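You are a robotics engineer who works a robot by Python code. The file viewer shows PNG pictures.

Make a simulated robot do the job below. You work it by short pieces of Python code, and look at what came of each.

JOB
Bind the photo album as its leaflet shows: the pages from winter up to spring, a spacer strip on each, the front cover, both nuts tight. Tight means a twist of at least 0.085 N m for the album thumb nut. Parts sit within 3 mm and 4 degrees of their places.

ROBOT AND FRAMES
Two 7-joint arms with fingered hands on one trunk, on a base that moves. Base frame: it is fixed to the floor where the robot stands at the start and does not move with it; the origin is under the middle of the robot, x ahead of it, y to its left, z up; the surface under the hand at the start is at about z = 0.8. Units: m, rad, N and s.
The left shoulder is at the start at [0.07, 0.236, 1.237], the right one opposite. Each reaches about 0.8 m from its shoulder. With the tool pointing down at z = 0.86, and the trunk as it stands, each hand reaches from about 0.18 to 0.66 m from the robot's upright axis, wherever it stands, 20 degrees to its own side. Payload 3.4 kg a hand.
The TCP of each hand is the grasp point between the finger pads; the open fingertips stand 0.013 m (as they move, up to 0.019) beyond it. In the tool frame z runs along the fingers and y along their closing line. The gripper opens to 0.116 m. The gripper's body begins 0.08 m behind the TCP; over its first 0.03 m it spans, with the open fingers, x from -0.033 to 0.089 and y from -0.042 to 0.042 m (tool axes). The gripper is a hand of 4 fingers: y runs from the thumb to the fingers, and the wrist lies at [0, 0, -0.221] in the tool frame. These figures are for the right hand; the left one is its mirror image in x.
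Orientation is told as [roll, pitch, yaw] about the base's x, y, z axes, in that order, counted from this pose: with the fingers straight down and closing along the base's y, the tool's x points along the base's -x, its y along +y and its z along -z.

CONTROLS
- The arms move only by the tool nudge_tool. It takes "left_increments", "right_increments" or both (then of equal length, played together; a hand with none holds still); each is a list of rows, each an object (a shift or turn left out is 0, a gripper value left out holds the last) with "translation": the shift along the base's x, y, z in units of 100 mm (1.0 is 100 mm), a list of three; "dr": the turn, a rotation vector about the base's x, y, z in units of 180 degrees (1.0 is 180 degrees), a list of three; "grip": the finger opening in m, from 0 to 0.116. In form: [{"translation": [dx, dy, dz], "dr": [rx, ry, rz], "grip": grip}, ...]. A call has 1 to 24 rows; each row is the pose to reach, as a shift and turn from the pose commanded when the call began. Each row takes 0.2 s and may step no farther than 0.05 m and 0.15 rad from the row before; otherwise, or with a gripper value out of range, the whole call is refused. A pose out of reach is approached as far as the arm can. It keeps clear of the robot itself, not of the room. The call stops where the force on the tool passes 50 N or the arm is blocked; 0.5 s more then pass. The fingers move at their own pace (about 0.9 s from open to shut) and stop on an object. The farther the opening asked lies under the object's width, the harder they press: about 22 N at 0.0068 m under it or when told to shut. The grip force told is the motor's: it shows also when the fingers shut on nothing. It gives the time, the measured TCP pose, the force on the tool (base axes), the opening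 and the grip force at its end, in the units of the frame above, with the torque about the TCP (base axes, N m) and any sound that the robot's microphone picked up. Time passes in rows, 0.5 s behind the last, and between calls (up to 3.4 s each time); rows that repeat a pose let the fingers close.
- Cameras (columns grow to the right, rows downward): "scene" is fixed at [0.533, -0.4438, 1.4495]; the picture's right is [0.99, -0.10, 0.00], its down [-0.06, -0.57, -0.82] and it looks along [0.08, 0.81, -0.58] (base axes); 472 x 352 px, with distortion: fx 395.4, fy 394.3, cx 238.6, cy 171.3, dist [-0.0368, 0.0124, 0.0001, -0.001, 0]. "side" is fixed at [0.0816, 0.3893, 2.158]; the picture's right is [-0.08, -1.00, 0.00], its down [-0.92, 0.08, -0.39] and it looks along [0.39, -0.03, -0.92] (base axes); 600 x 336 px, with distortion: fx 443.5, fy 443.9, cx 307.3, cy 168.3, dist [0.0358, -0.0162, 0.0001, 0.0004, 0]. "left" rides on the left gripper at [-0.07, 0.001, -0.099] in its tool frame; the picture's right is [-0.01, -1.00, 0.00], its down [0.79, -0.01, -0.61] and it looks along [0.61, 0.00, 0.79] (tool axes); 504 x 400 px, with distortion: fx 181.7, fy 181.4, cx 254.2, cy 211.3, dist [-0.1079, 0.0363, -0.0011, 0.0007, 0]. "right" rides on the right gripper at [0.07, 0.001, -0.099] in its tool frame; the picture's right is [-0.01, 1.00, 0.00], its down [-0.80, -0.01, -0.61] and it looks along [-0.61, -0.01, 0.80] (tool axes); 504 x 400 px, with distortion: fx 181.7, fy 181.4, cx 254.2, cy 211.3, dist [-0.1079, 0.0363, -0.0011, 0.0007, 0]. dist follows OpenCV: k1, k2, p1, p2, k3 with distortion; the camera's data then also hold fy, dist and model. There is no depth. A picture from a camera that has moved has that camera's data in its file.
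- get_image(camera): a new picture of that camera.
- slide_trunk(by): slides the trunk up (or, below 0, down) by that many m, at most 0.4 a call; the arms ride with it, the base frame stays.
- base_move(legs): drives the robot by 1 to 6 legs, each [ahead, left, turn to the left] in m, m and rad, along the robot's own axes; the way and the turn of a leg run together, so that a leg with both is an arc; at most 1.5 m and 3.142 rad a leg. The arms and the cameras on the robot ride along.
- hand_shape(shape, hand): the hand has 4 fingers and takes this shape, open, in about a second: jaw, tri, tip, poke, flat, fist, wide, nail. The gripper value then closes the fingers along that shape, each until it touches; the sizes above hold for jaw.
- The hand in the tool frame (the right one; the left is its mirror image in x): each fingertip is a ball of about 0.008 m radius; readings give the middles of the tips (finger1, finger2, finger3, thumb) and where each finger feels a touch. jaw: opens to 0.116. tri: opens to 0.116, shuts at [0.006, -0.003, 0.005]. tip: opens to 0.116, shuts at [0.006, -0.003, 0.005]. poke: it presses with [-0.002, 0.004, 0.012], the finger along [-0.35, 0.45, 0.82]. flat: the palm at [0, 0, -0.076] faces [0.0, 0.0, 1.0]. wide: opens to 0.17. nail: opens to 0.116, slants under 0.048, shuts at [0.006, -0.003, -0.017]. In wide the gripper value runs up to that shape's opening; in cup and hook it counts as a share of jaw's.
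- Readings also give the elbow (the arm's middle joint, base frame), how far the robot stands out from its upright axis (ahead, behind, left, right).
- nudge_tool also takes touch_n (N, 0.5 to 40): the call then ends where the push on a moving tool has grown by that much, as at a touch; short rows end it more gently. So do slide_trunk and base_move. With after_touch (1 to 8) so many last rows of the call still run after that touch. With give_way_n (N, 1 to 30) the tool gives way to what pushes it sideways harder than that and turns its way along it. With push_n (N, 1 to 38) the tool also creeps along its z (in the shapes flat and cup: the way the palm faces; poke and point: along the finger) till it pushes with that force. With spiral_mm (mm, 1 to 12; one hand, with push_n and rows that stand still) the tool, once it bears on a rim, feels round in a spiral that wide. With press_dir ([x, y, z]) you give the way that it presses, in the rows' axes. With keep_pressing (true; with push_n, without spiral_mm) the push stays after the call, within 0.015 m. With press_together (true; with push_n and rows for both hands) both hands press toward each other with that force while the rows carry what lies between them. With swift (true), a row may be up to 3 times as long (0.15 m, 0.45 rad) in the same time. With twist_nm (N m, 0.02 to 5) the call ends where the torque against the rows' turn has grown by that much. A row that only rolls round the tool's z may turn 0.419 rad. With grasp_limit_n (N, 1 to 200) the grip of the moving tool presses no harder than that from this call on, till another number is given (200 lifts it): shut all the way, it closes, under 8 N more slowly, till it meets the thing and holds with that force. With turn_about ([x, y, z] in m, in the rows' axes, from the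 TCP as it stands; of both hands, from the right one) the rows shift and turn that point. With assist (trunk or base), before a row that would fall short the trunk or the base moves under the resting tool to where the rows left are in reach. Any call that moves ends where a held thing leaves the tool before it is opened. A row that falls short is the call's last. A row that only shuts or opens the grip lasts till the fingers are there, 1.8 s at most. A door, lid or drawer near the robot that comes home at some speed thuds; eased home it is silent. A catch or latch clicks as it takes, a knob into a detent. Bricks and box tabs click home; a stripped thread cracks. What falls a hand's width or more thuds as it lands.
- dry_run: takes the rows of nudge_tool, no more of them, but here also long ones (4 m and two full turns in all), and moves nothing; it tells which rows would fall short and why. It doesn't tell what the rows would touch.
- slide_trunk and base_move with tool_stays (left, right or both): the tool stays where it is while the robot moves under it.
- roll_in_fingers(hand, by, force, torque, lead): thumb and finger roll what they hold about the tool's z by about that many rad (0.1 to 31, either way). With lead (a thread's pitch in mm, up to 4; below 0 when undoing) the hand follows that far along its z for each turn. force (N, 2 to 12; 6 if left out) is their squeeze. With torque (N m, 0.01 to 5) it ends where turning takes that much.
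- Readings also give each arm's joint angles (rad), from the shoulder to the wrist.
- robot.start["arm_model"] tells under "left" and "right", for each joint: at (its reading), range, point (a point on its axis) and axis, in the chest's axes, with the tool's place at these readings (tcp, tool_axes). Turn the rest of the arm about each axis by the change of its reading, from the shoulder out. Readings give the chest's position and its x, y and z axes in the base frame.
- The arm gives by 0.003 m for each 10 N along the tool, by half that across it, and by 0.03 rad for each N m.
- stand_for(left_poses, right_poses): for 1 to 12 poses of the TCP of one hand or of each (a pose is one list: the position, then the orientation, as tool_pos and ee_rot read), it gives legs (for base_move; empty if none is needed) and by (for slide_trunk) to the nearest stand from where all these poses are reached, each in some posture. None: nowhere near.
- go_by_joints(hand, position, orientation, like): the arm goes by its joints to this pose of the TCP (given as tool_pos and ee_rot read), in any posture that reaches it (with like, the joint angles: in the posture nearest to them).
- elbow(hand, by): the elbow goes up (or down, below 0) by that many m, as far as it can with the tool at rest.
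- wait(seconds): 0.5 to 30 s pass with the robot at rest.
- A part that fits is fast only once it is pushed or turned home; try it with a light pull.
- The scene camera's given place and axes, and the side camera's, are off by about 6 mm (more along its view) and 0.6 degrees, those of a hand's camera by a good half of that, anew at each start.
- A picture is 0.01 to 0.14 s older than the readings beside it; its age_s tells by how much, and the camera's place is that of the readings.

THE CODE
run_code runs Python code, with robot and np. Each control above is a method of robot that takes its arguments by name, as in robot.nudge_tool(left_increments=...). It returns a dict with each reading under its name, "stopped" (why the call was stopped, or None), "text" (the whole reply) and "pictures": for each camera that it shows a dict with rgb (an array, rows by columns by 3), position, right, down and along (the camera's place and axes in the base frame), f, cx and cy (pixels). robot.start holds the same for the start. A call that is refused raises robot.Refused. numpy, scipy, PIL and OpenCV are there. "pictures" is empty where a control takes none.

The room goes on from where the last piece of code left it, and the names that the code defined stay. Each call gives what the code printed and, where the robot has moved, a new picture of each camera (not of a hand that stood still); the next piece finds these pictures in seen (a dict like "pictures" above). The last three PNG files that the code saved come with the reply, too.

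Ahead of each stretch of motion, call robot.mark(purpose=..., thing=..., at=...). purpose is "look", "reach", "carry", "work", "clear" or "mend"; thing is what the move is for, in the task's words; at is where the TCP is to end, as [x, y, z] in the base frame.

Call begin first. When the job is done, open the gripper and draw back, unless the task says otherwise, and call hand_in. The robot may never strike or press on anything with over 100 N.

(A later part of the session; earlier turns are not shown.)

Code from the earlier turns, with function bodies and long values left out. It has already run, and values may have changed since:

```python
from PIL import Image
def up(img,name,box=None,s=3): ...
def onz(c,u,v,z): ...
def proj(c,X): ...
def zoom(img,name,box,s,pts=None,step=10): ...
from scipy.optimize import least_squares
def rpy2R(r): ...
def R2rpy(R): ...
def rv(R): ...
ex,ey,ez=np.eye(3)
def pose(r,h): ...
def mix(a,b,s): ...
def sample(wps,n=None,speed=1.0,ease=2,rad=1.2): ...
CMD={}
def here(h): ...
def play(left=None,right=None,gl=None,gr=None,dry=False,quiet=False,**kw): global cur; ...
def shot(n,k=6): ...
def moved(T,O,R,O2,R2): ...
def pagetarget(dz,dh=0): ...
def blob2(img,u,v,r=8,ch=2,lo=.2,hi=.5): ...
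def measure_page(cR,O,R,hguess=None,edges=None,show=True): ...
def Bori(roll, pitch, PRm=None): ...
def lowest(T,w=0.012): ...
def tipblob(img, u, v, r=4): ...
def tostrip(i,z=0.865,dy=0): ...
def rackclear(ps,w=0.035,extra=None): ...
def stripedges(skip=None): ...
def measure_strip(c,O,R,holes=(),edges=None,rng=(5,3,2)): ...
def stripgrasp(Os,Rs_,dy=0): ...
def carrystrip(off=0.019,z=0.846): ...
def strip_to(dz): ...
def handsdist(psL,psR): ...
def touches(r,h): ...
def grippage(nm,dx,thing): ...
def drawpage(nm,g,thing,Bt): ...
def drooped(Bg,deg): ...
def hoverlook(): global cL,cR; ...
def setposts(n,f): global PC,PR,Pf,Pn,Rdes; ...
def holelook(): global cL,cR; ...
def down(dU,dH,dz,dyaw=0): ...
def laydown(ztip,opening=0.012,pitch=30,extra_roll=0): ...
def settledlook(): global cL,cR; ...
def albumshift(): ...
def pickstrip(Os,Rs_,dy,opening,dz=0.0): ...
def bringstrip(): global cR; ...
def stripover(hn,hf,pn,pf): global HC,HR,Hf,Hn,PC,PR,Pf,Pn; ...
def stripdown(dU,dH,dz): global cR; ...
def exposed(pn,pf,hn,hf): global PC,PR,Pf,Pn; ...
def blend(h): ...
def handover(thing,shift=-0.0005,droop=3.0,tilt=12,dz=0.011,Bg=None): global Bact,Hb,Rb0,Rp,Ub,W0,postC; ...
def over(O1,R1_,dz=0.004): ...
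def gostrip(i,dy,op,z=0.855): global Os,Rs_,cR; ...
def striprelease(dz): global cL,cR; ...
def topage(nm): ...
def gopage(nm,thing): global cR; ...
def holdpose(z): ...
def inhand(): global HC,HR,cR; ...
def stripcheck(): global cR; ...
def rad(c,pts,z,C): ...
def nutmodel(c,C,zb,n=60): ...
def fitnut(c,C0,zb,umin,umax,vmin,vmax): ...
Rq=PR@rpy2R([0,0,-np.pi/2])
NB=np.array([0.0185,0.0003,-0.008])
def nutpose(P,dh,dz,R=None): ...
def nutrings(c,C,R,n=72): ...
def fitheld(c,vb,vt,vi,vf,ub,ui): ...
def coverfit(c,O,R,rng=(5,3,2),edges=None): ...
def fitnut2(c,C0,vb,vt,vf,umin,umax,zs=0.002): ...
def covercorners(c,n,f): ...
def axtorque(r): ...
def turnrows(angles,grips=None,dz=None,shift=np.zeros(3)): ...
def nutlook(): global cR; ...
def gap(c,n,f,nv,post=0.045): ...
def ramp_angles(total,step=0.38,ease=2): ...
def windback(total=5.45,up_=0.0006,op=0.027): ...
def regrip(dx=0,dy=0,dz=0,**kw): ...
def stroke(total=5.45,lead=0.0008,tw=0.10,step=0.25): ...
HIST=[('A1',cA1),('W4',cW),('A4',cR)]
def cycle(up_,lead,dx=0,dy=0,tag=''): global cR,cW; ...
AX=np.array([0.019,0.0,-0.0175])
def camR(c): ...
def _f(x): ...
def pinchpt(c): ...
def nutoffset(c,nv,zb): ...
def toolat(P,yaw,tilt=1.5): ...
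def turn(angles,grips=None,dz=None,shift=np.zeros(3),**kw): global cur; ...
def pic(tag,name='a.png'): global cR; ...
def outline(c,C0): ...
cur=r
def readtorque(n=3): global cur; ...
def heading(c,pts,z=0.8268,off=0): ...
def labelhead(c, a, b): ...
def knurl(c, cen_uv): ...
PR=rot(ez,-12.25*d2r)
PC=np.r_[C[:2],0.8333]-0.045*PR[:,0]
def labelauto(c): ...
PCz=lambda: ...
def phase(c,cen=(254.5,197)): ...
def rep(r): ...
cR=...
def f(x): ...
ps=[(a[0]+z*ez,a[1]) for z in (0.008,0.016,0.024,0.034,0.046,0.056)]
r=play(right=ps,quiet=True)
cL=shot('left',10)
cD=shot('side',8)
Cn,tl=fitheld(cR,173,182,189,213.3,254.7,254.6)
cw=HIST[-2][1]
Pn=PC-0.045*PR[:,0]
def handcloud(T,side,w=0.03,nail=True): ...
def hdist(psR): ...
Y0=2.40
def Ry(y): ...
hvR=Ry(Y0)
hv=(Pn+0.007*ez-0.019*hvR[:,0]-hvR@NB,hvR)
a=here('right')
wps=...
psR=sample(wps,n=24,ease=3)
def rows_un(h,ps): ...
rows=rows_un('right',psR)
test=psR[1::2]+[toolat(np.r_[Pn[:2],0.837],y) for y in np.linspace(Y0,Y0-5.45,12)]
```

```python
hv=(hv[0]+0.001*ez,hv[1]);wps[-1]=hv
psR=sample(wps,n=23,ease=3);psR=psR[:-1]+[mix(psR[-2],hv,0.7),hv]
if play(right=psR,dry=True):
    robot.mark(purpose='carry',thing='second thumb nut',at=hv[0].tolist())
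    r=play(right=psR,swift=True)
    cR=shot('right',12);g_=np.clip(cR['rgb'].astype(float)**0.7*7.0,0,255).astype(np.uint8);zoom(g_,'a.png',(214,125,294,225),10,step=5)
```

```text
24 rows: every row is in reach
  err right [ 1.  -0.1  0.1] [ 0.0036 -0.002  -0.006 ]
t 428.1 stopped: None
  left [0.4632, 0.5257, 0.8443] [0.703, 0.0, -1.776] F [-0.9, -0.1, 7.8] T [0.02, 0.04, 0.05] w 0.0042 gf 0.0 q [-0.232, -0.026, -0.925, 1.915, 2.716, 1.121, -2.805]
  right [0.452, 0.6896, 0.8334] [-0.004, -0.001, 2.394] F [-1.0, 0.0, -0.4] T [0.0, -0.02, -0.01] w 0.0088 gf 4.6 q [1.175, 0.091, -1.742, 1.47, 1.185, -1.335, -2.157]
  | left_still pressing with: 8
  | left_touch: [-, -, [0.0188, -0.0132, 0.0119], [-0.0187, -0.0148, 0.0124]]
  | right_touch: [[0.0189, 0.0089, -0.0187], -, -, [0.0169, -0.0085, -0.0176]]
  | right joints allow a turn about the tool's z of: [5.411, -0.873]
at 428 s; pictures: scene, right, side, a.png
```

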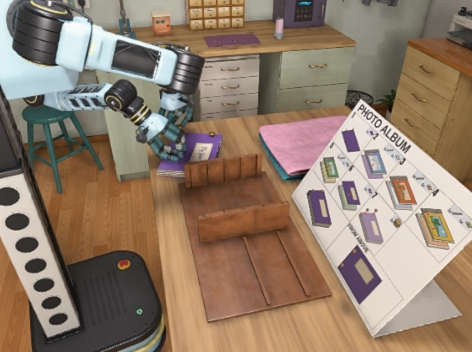

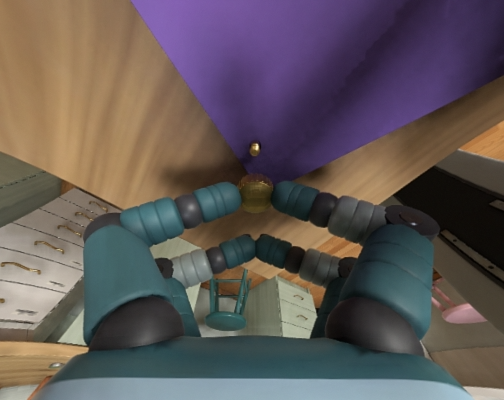

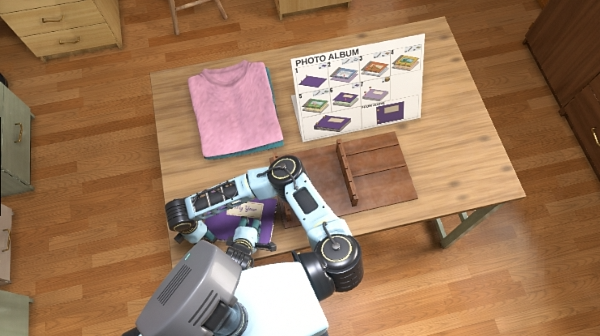

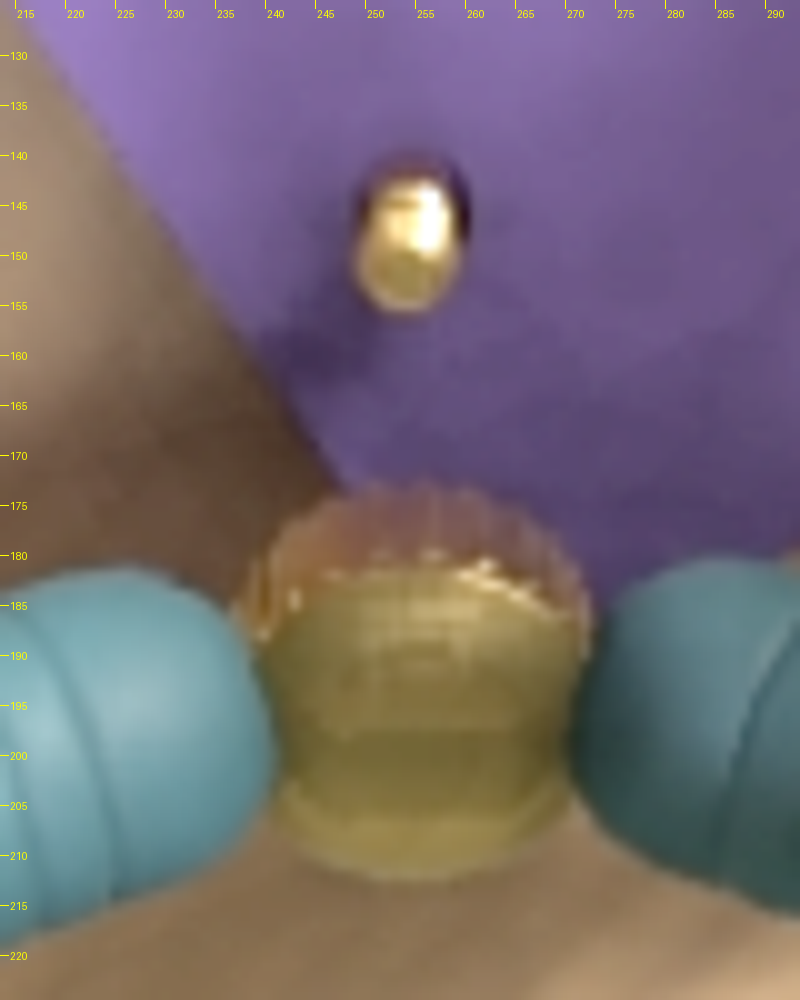

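```python
tipP=onz(cR,254.2,151.3,0.8333);hole=onz(cR,254.7,145,0.8268);print(tipP.round(4),hole.round(4))
Cn,res=fitnut2(cR,pinchpt(cR)-0.0095*ez,172.8,181.6,212.5,237.8,272.3,zs=0.001);print(Cn.round(4),res.round(2),(Cn-pinchpt(cR)).round(4))
d=tipP-Cn;pT,RT=pose(cur,'right');print('d',d.round(4),(d@RT).round(4))
CMD.pop('right',None);a=here('right')
b=(a[0]+np.r_[d[:2],d[2]+0.004],a[1])
robot.mark(purpose='carry',thing='second thumb nut',at=b[0].tolist())
tgtTCP=b[0].copy()
r=play(right=[(mix(a,b,0.6)[0]*[1,1,0]+[0,0,a[0][2]],a[1]),b,b])
cR=shot('right',12);g_=np.clip(cR['rgb'].astype(float)**0.7*7.0,0,255).astype(np.uint8);zoom(g_,'a.png',(214,145,294,245),10,step=5)
cH=cR
```

```text
[0.4788 0.667  0.8333] [0.4796 0.666  0.8268]
[0.4646 0.6797 0.8395] [ 0.51 -0.49  0.29 -1.66  1.65 -0.81] [-0.0015  0.0009 -0.0103]
d [ 0.0142 -0.0127 -0.0062] [ 0.0191 -0.0003  0.0062]
  err right [ 0.5 -1.6 -2.5] [0. 0. 0.]
t 429.3 stopped: None
  left [0.4637, 0.5257, 0.844] [0.703, -0.002, -1.778] F [-0.6, 0.7, 7.1] T [0.04, 0.04, -0.02] w 0.0076 gf 0.2 q [-0.23, -0.024, -0.923, 1.915, 2.719, 1.119, -2.806]
  right [0.4667, 0.6753, 0.8287] [-0.004, -0.001, 2.394] F [-0.3, 0.3, -0.5] T [-0.03, 0.0, 0.0] w 0.0088 gf 4.6 q [1.176, 0.148, -1.744, 1.494, 1.185, -1.321, -2.187]
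  | left_still pressing with: 8
  | left_touch: [-, -, [0.0189, -0.0158, 0.0095], [-0.0182, -0.0159, 0.0122]]
  | right_touch: [[0.0189, 0.0094, -0.0187], -, -, [0.0179, -0.0078, -0.0172]]
  | right joints allow a turn about the tool's z of: [5.585, -0.873]
at 429 s; pictures: scene, right, left, side, a.png
```

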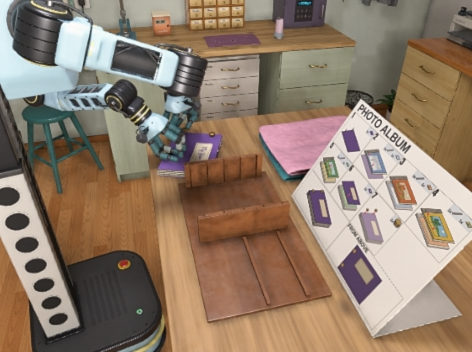

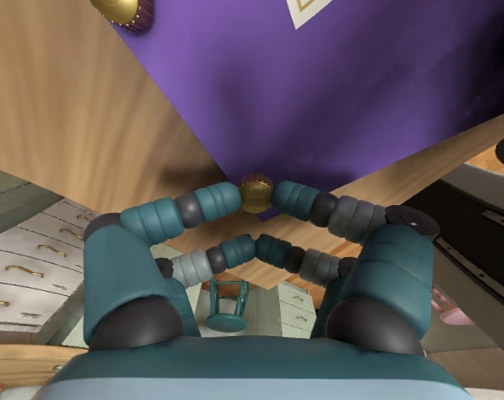

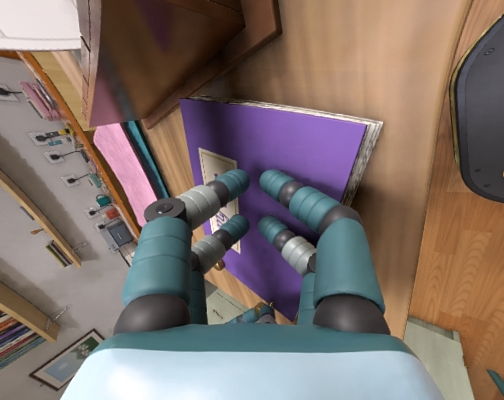

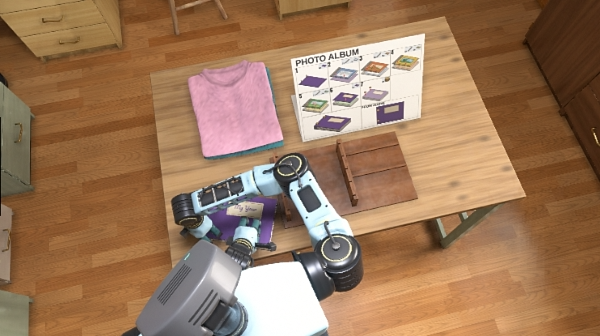

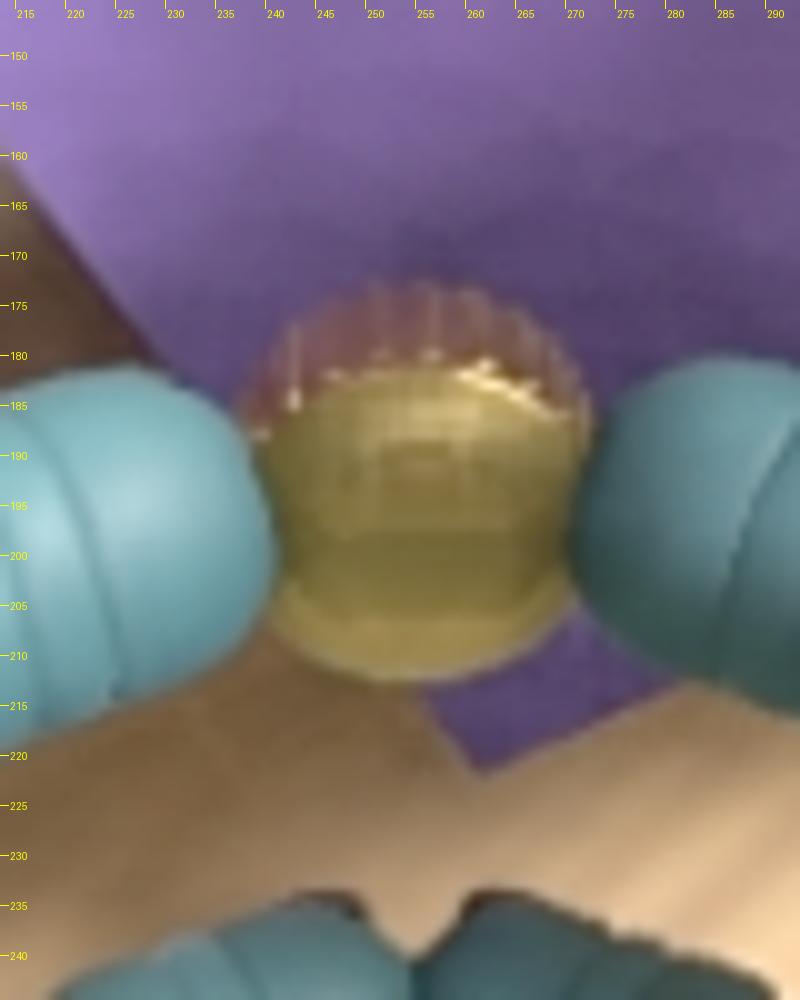

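```python
cor=onz(cR,261.8,221.8,0.8268);U_,H_=PR[:,0],PR[:,1]
Cn2,res=fitnut2(cR,pinchpt(cR)-0.0095*ez,172.8,181.6,212.5,237.8,272.3,zs=0.001)
print('corner',cor.round(4),'nut',Cn2.round(4),'nut-corner U,H',((Cn2-cor)@PR*1000).round(1),'post-corner',((tipP-cor)@PR*1000).round(1),'nut - post',((Cn2-tipP)*1000).round(1))
cL=shot('left',12);g_=np.clip(cL['rgb'].astype(float)**0.7*6.0,0,255).astype(np.uint8);zoom(g_,'b.png',(240,280,310,330),14,step=5)
```

```text
corner [0.4517 0.6845 0.8268] nut [0.478  0.6662 0.8365] nut-corner U,H [ 29.6 -12.4   9.7] post-corner [ 30.2 -11.4   6.5] nut - post [-0.8 -0.9  3.2]
at 429 s; pictures: b.png
```

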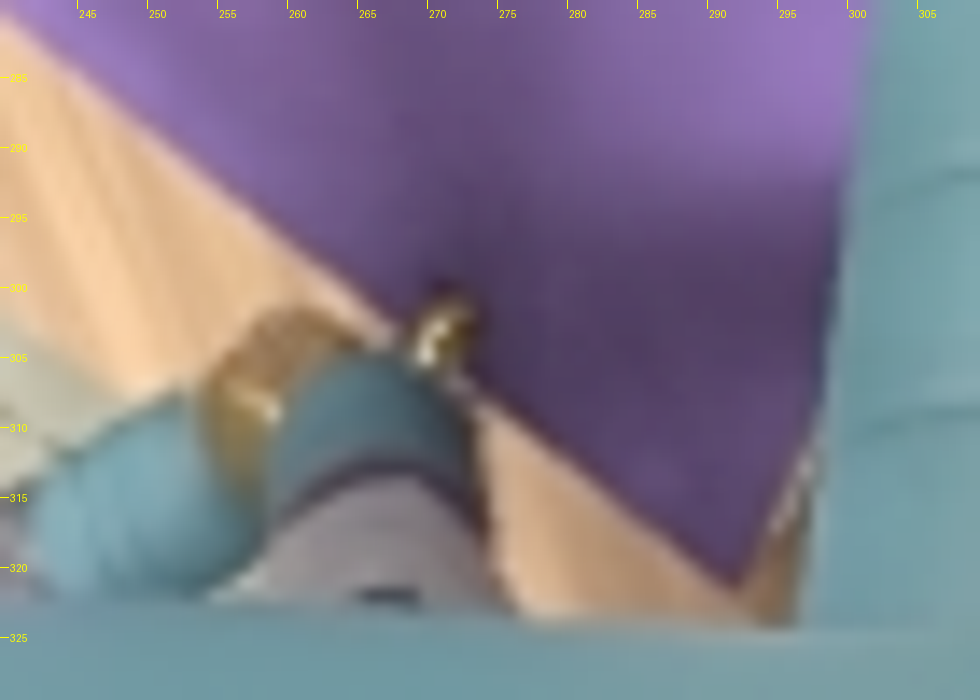

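```python
a=here('right');b=(a[0]+np.array([0.0005,0.0005,0]),a[1])
robot.mark(purpose='carry',thing='second thumb nut',at=(pose(cur,'right')[0]-0.007*ez).tolist())
r=play(right=[b]*6,push_n=2,press_dir=[0,0,-1],quiet=True);rep(r)
pic('n1on')
Cn2,res=fitnut2(cR,pinchpt(cR)-0.0095*ez,172.8,181.6,212.5,237.8,272.3,zs=0.001);print(Cn2.round(4))
g_=np.clip(cR['rgb'].astype(float)**0.7*7.0,0,255).astype(np.uint8);zoom(g_,'a.png',(214,145,294,245),10,step=5)
cL=shot('left',12);g_=np.clip(cL['rgb'].astype(float)**0.7*6.0,0,255).astype(np.uint8);zoom(g_,'b.png',(240,280,310,330),14,step=5)
```

```text
t 431.0 None pos [0.466, 0.6774, 0.8266] [-0.004, -0.001, 2.394] gf 5.3 0.0087 F [0.3, 0.4, 0.3] [0.0, 0.14, -0.26] T [0.05, -0.01, 0.0] 
  touch [[0.0186, 0.0088, -0.0185], None, None, [0.0184, -0.0089, -0.0165]] tips [[0.0196, 0.0148, -0.018], [-0.0197, 0.006, -0.0182], [-0.0192, -0.0059, -0.0179], [0.0189, -0.0152, -0.0164]]
[0.4789 0.6664 0.8343]
at 431 s; pictures: scene, right, side, a.png, b.png
```

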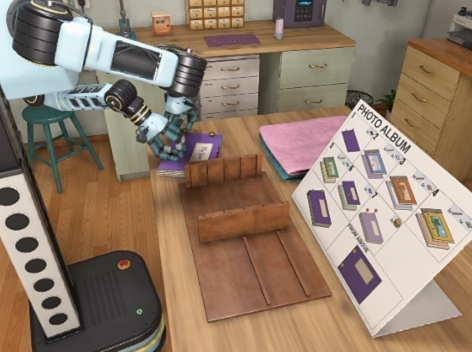

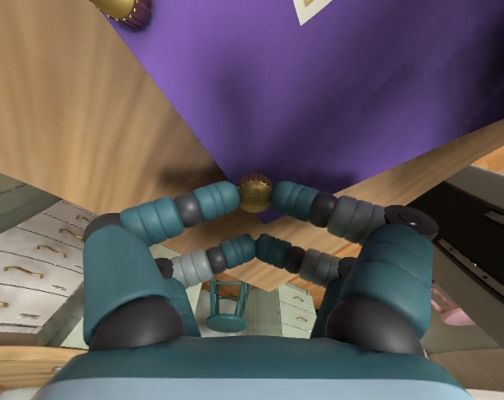

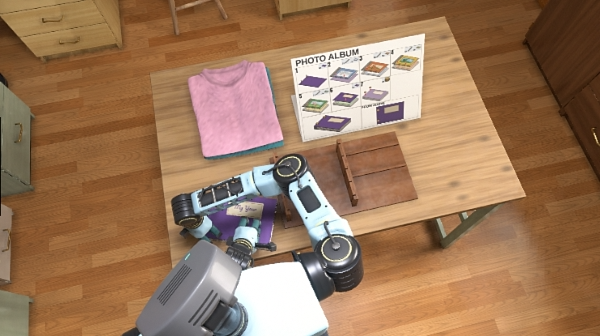

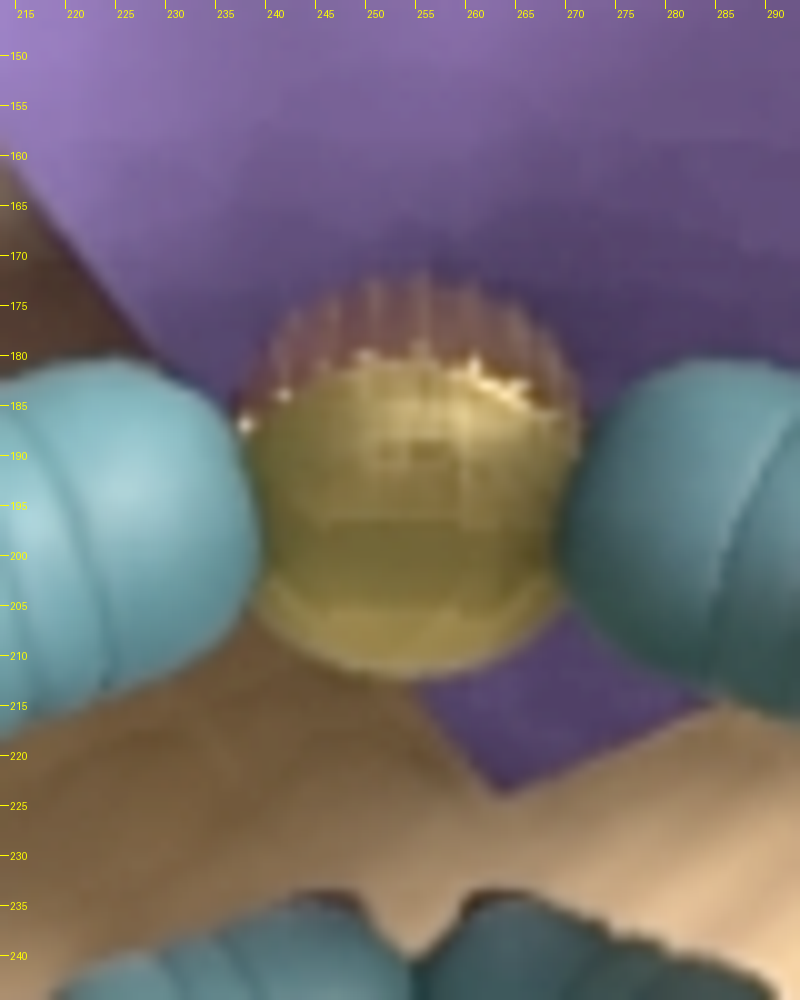

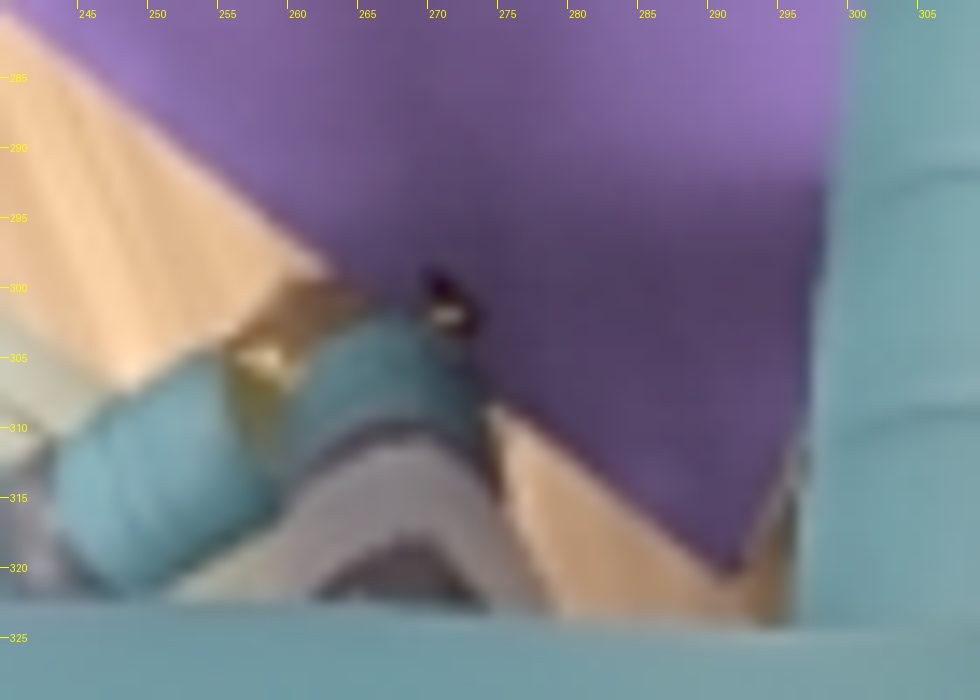

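```python
cor=onz(cR,263.7,224.2,0.8268);Cn2,res=fitnut2(cR,pinchpt(cR)-0.0095*ez,172,181,212.2,237,271.5,zs=0.001)
print('nut-corner U,H',((Cn2-cor)@PR*1000).round(1))
a=here('right')
r=play(right=[a]*6,push_n=3,press_dir=[0,0,-1],quiet=True);rep(r);print(r['text'])
pic('n1on2')
g_=np.clip(cR['rgb'].astype(float)**0.7*7.0,0,255).astype(np.uint8);zoom(g_,'a.png',(214,145,294,245),10,step=5)
cL=shot('left',12);g_=np.clip(cL['rgb'].astype(float)**0.7*6.0,0,255).astype(np.uint8);zoom(g_,'b.png',(240,280,310,330),14,step=5)
```

```text
nut-corner U,H [ 31.  -11.3   7.5]
t 432.6 None pos [0.4672, 0.6764, 0.8218] [-0.004, -0.001, 2.394] gf 5.3 0.0091 F [-0.8, 0.3, 0.2] [-0.21, -0.01, 0.4] T [0.02, -0.02, 0.02] 
  touch [[0.0187, 0.0089, -0.0174], None, None, [0.0196, -0.009, -0.0183]] tips [[0.0196, 0.0148, -0.018], [-0.0197, 0.006, -0.0182], [-0.0192, -0.0059, -0.0179], [0.0191, -0.0153, -0.0184]]
time: 432.6
left_tool_pos: [0.4654, 0.5249, 0.8449]
left_ee_rot: [0.703, 0.0, -1.778]
left_ft_force: [-0.6, 0.4, 8.2]
left_mean force: [-0.82, 0.75, 8.23]
left_still pressing with: 8
left_wrist_torque: [0.03, 0.06, -0.01]
left_width: 0.0063
left_gripper_force: 0.0
left_shape: jaw
left_fingertips: [[-0.019, 0.0098, 0.0055], [0.019, 0.011, 0.0048], [0.0188, -0.0111, 0.0034], [-0.019, -0.0113, 0.0051]]
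left_touch: [-, -, [0.0194, -0.0166, 0.0098], [-0.0179, -0.0144, 0.011]]
left_joint angles: [-0.23, -0.024, -0.923, 1.915, 2.719, 1.119, -2.806]
left_elbow: [0.0615, 0.7067, 0.9727]
right_tool_pos: [0.4672, 0.6764, 0.8218]
right_ee_rot: [-0.004, -0.001, 2.394]
right_ft_force: [-0.8, 0.3, 0.2]
right_mean force: [-0.21, -0.01, 0.4]
right_wrist_torque: [0.02, -0.02, 0.02]
right_width: 0.0091
right_gripper_force: 5.3
right_shape: nail
right_fingertips: [[0.0196, 0.0148, -0.018], [-0.0197, 0.006, -0.0182], [-0.0192, -0.0059, -0.0179], [0.0191, -0.0153, -0.0184]]
right_touch: [[0.0187, 0.0089, -0.0174], -, -, [0.0196, -0.009, -0.0183]]
right_joint angles: [1.166, 0.14, -1.749, 1.47, 1.178, -1.309, -2.196]
right_elbow: [0.4993, 0.3853, 1.131]
right joints allow a turn about the tool's z of: [5.585, -0.873]
trunk travel left (down, up): [-0.752, 0.188]
robot x, y, heading: [0.1071, 0.5078, 0.348]
stands out: [0.468, 0.263, 0.3, 0.308]
chest position: [0.113, 0.507, 1.2456]
chest axes: [[0.9393, 0.343, -0.0011], [-0.343, 0.9393, -0.0002], [0.001, 0.0006, 1.0]]
at 433 s; pictures: scene, right, side, a.png, b.png
```

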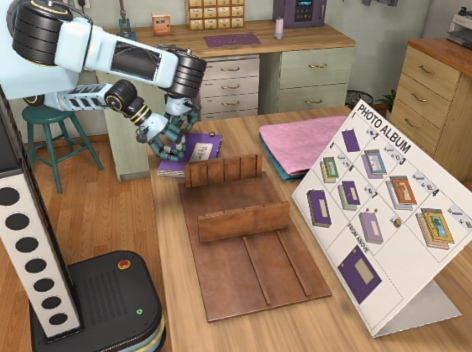

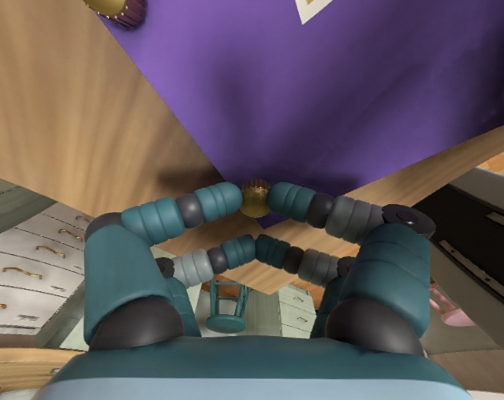

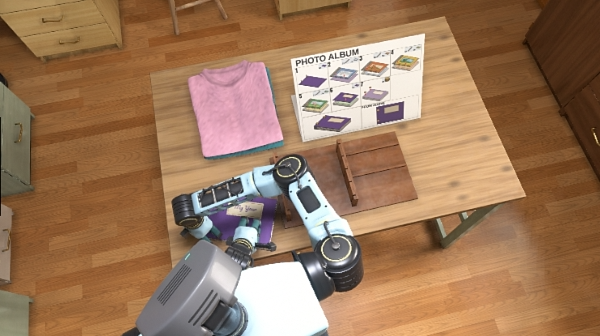

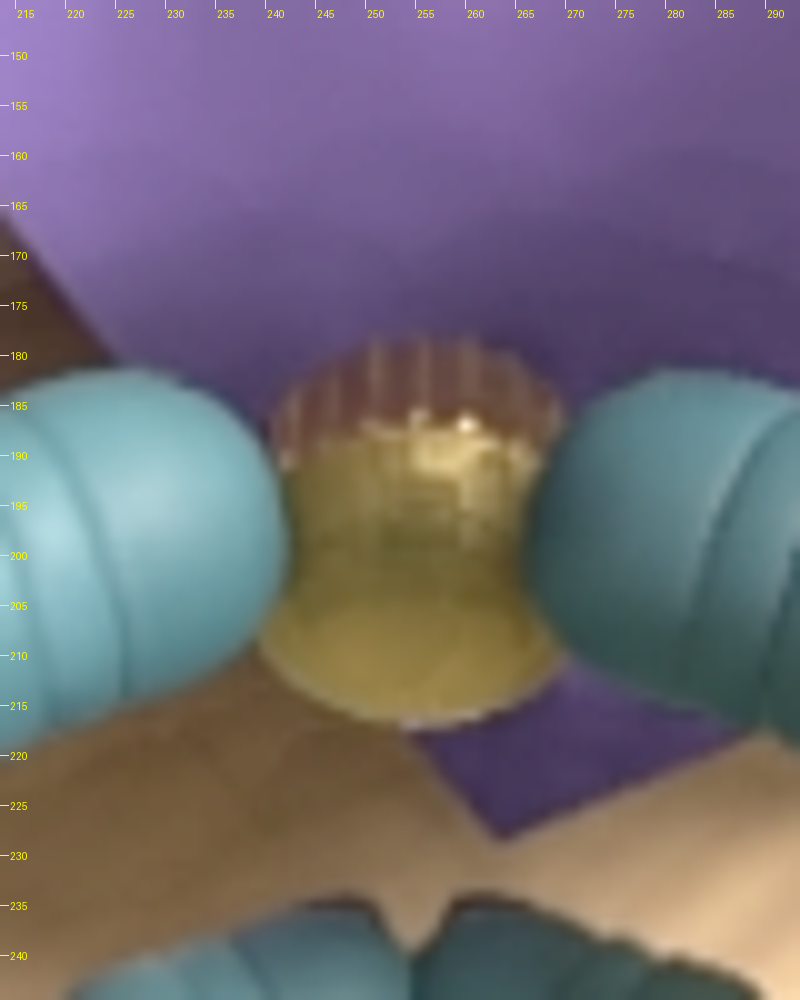

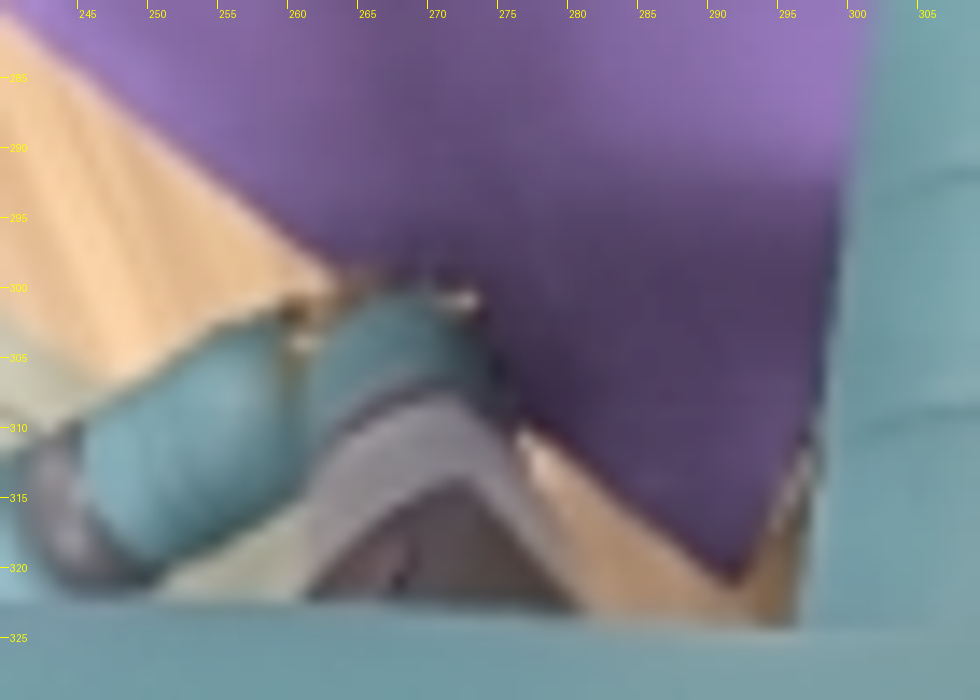

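```python
r=robot.wait(seconds=0.5);cur=r;rep(r)
pic('n1on3')
cor=onz(cR,263.8,228.6,0.8268)
for zb in (0.8268,0.829,0.831,0.833):
    def f(x):
        b,t,i=nutrings(cR,np.r_[x,zb],np.eye(3),72)
        return np.r_[b[:,1].min()-178.3,t[:,1].min()-187,max(t[:,1].max(),i[:,1].max())-217.3,(t[:,0].min()+t[:,0].max())/2-254.7]
    s=least_squares(f,[0.478,0.666],x_scale=.001);C=np.r_[s.x,zb];print(zb,s.fun.round(2),'nut-corner',((C-cor)@PR*1000).round(1),'nut-pinch tool',((C-pinchpt(cR))@pose(cur,'right')[1]*1000).round(1))
cL=shot('left',16);g_=np.clip(cL['rgb'].astype(float)**0.7*6.0,0,255).astype(np.uint8);zoom(g_,'b.png',(240,280,300,330),16,step=5)
```

```text
t 433.2 None pos [0.4673, 0.6762, 0.8216] [-0.004, -0.001, 2.394] gf 3.1 0.0074 F [0.2, -0.3, 0.6] [-0.24, -0.12, 0.18] T [-0.03, 0.0, 0.03] 
  touch [[0.0174, 0.0089, -0.0186], None, None, [0.017, -0.0085, -0.0183]] tips [[0.0185, 0.0135, -0.0182], [-0.0197, 0.006, -0.0182], [-0.0185, -0.0053, -0.0187], [0.0186, -0.0142, -0.0177]]
0.8268 [ 0.74 -0.1  -0.77  0.  ] nut-corner [26.  -8.7  0. ] nut-pinch tool [-6.2  0.2 12.6]
0.829 [ 0.38 -0.25 -0.14  0.  ] nut-corner [27.2 -9.4  2.2] nut-pinch tool [-4.8  0.2 10.4]
0.831 [ 0.05 -0.4   0.45 -0.  ] nut-corner [ 28.2 -10.    4.2] nut-pinch tool [-3.6  0.2  8.4]
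0.833 [-0.3  -0.55  1.08 -0.  ] nut-corner [ 29.3 -10.7   6.2] nut-pinch tool [-2.4  0.2  6.4]
at 433 s; pictures: scene, side, a.png, b.png
```

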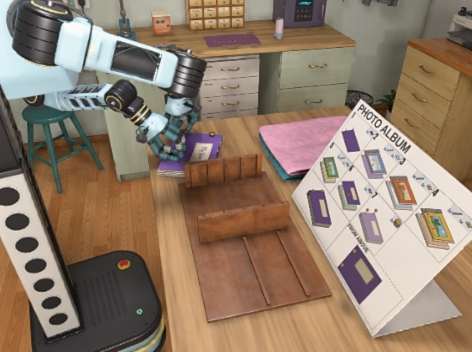

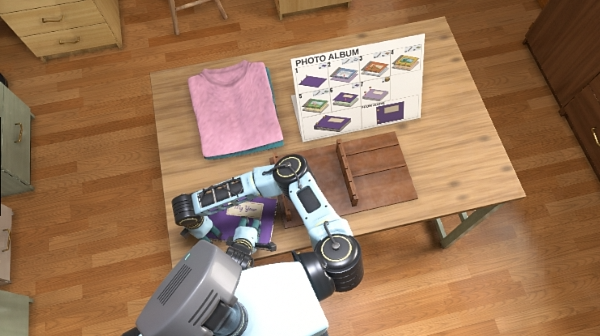

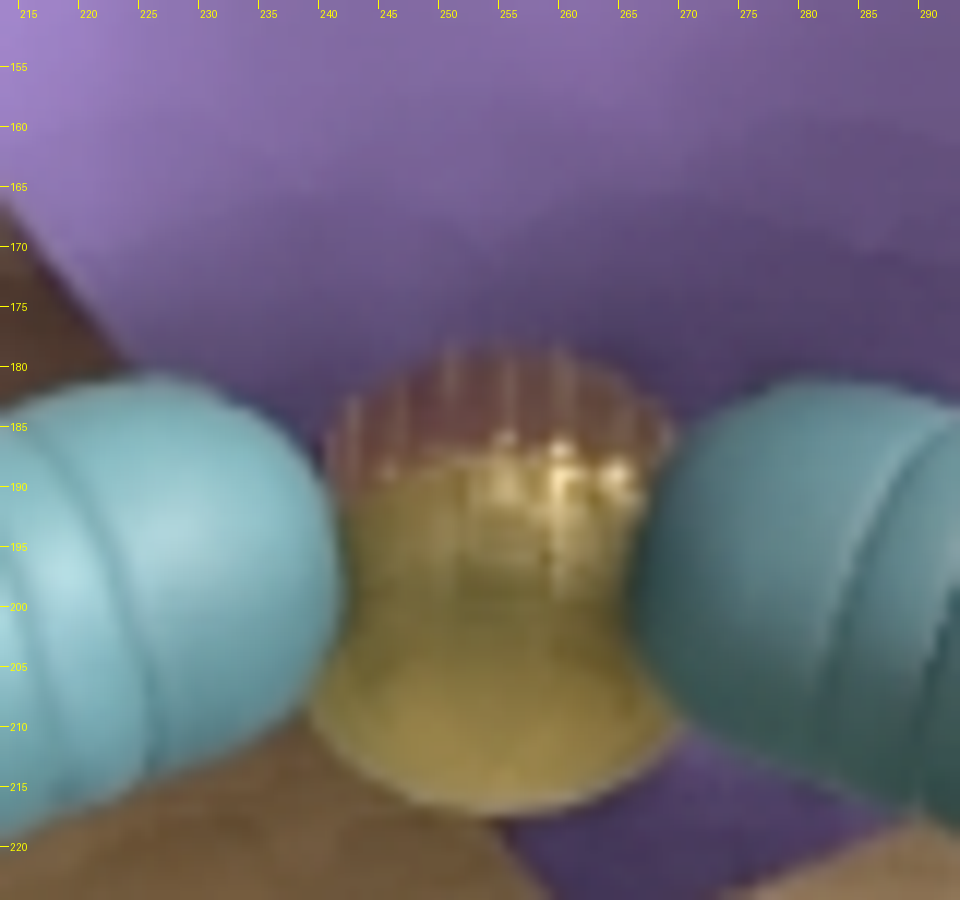

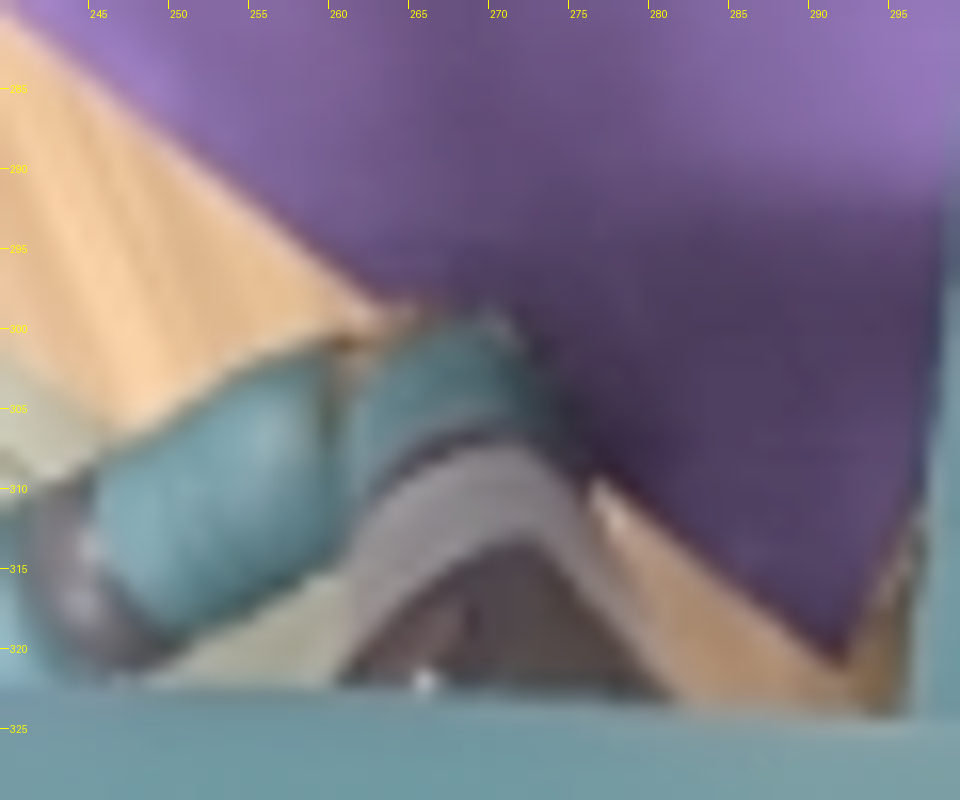

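```python
print([h[0] for h in HIST][-12:])
cw=[h[1] for h in HIST if h[0]=='w4'][0]
def gam(c,k=7.0): return np.clip(c['rgb'].astype(float)**0.7*k,0,255).astype(np.uint8)
im=Image.new('RGB',(1200,800))
def tile(c,cen,pos,hw=12,s=16):
    zoom(gam(c,5.5),'t.png',(int(cen[0]-hw),int(cen[1]-hw),int(cen[0]+hw),int(cen[1]+hw)),s,step=5);im.paste(Image.open('t.png'),pos)
tile(cw,(311,42),(0,0));tile(cw,(488,146),(400,0));tile(cw,(192,91),(800,0))
tile(cR,(304,24),(0,400));tile(cR,(264,228),(400,400));tile(cH,(296,29),(800,400))
im.save('a.png');zoom(gam(cR),'b.png',(70,0,160,60),10,step=5)
Image.fromarray(gam(cw,5.5)).resize((1008,800),Image.BICUBIC).save('c.png')
```

```text
['A11', 'R12', 'P12', 'w0', 'w1', 'w2', 'w3', 'w4', 'n1held', 'n1on', 'n1on2', 'n1on3']
at 433 s; pictures: a.png, b.png, c.png
```

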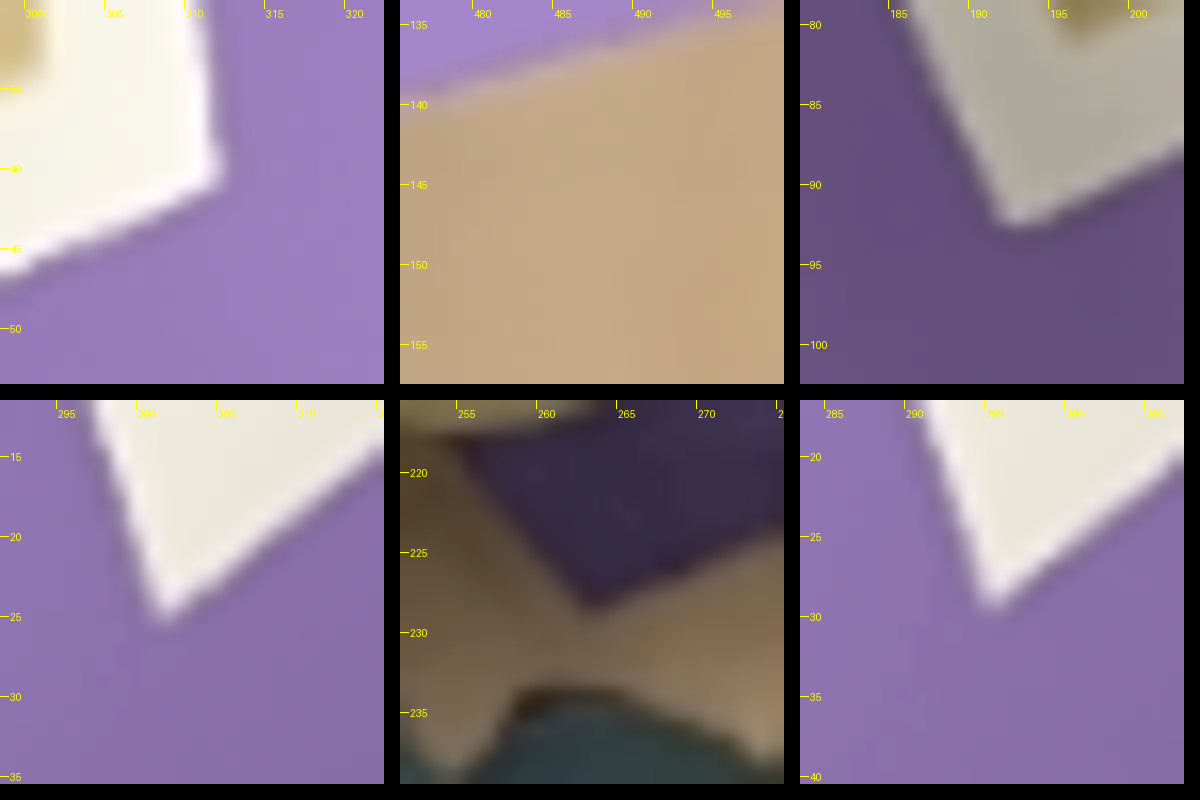

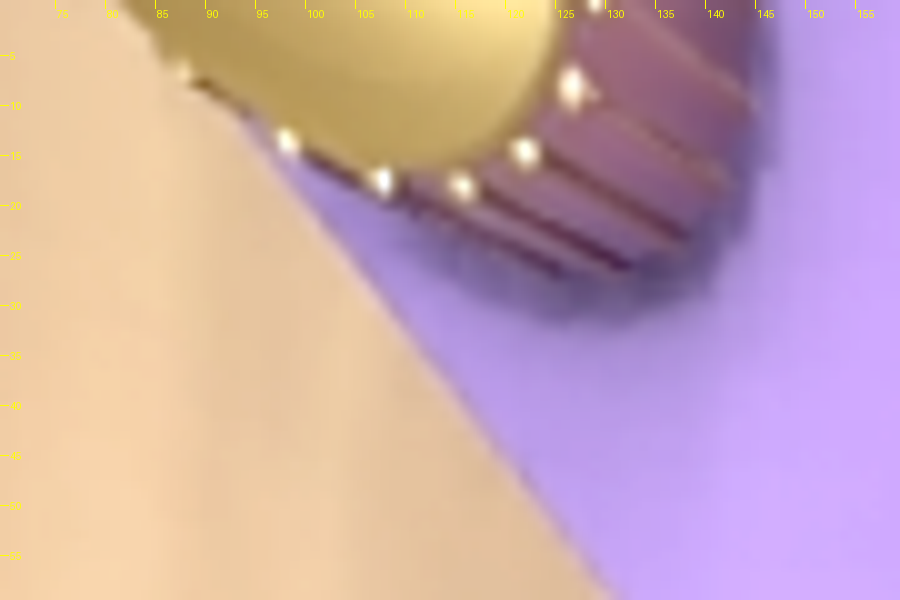

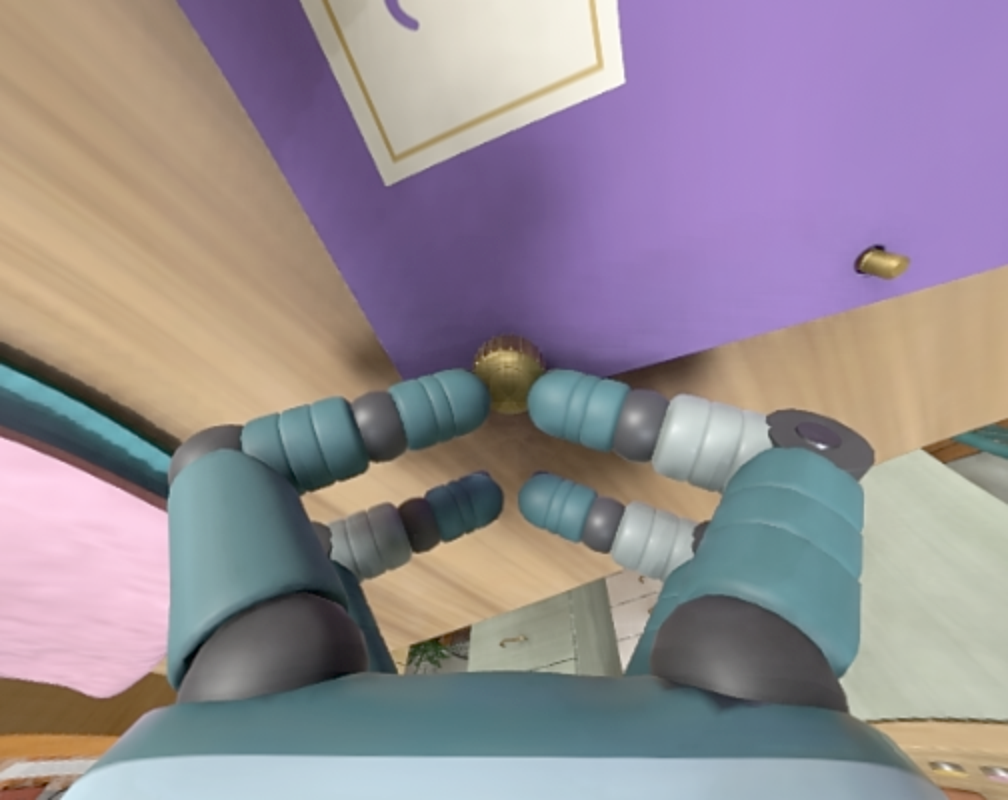

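```python
zc_=0.8268
Lw=onz(cw,312.5,41.2,zc_);Lw2=onz(cw,192.5,93,zc_);Hw=onz(cw,434.5,129,zc_)
Cf,res=fitnut2(cw,np.array([0.565,0.645,zc_]),167,175.5,206.5,236,271.5,zs=0.0003)
print('holes apart',np.linalg.norm((Hw-Cf)[:2]),'label-hole',((Lw-Hw)@PR*1000).round(1),'label width',np.linalg.norm(Lw-Lw2))
for nm,c,lab,co,nv in (('cH',cH,(295.3,29.9),(261.8,221.8),(172.8,181.6,212.5,237.8,272.3)),('now',cR,(301.5,25.8),(263.6,229),(178.3,187,217.3,237.8,271.6))):
    for z in (0.8238,0.8253,0.8268,0.8283):
        La=onz(c,*lab,z);co_=onz(c,*co,z);print(nm,z,'label-corner',((La-co_)@PR*1000).round(1),'len',round(np.linalg.norm(La-co_)*1000,1))
print('expected',(((Lw-Hw)@PR)[:2]*1000+[30,-12]).round(1),np.linalg.norm(((Lw-Hw)@PR)[:2]*1000+[30,-12]))
```

```text
holes apart 0.09013667610329966 label-hole [ 49.7 -48.7   0. ] label width 0.050270523273296785
cH 0.8238 label-corner [ 81.5 -62.2   0. ] len 102.6
cH 0.8253 label-corner [ 80.3 -61.3   0. ] len 101.0
cH 0.8268 label-corner [ 79.  -60.3   0. ] len 99.4
cH 0.8283 label-corner [ 77.8 -59.4   0. ] len 97.9
now 0.8238 label-corner [ 81.5 -62.1   0. ] len 102.5
now 0.8253 label-corner [ 80.2 -61.1   0. ] len 100.8
now 0.8268 label-corner [ 78.8 -60.1   0. ] len 99.1
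now 0.8283 label-corner [ 77.5 -59.    0. ] len 97.4
expected [ 79.7 -60.7] 100.21403158641604
at 433 s; pictures: none, as the robot has not moved
```

```python
pT,RT=pose(cur,'right');sh=-0.0035*RT[:,0]
rows=[{'grip':0.027}]+[{'dr':[0,0,t/np.pi],'translation':(10*sh*min(1,t/0.24)).tolist()} for t in (0.1,0.24,0.38,0.48,0.48)]
robot.mark(purpose='mend',thing='second thumb nut',at=(pT+sh).tolist())
r=robot.nudge_tool(right_increments=rows,turn_about=(RT@AX).tolist());cur=r;CMD.pop('right',None);rep(r);print(r['right_joint angles'])
pic('m0')
cL=shot('left',16);zoom(gam(cL,6),'b.png',(240,280,300,330),16,step=5)
```

```text
t 435.4 None pos [0.4588, 0.6696, 0.8222] [-0.004, -0.001, 2.875] gf 0.0 0.0272 F [-0.5, 1.7, 0.4] None T [-0.01, 0.01, 0.02] 
  touch None tips [[0.0194, 0.0218, -0.0173], [-0.0195, 0.0214, -0.0181], [-0.0184, -0.0216, -0.0175], [0.0192, -0.0219, -0.0178]]
[1.197, 0.15, -1.794, 1.515, 1.201, -1.283, -2.635]
at 435 s; pictures: scene, right, side, a.png, b.png
```

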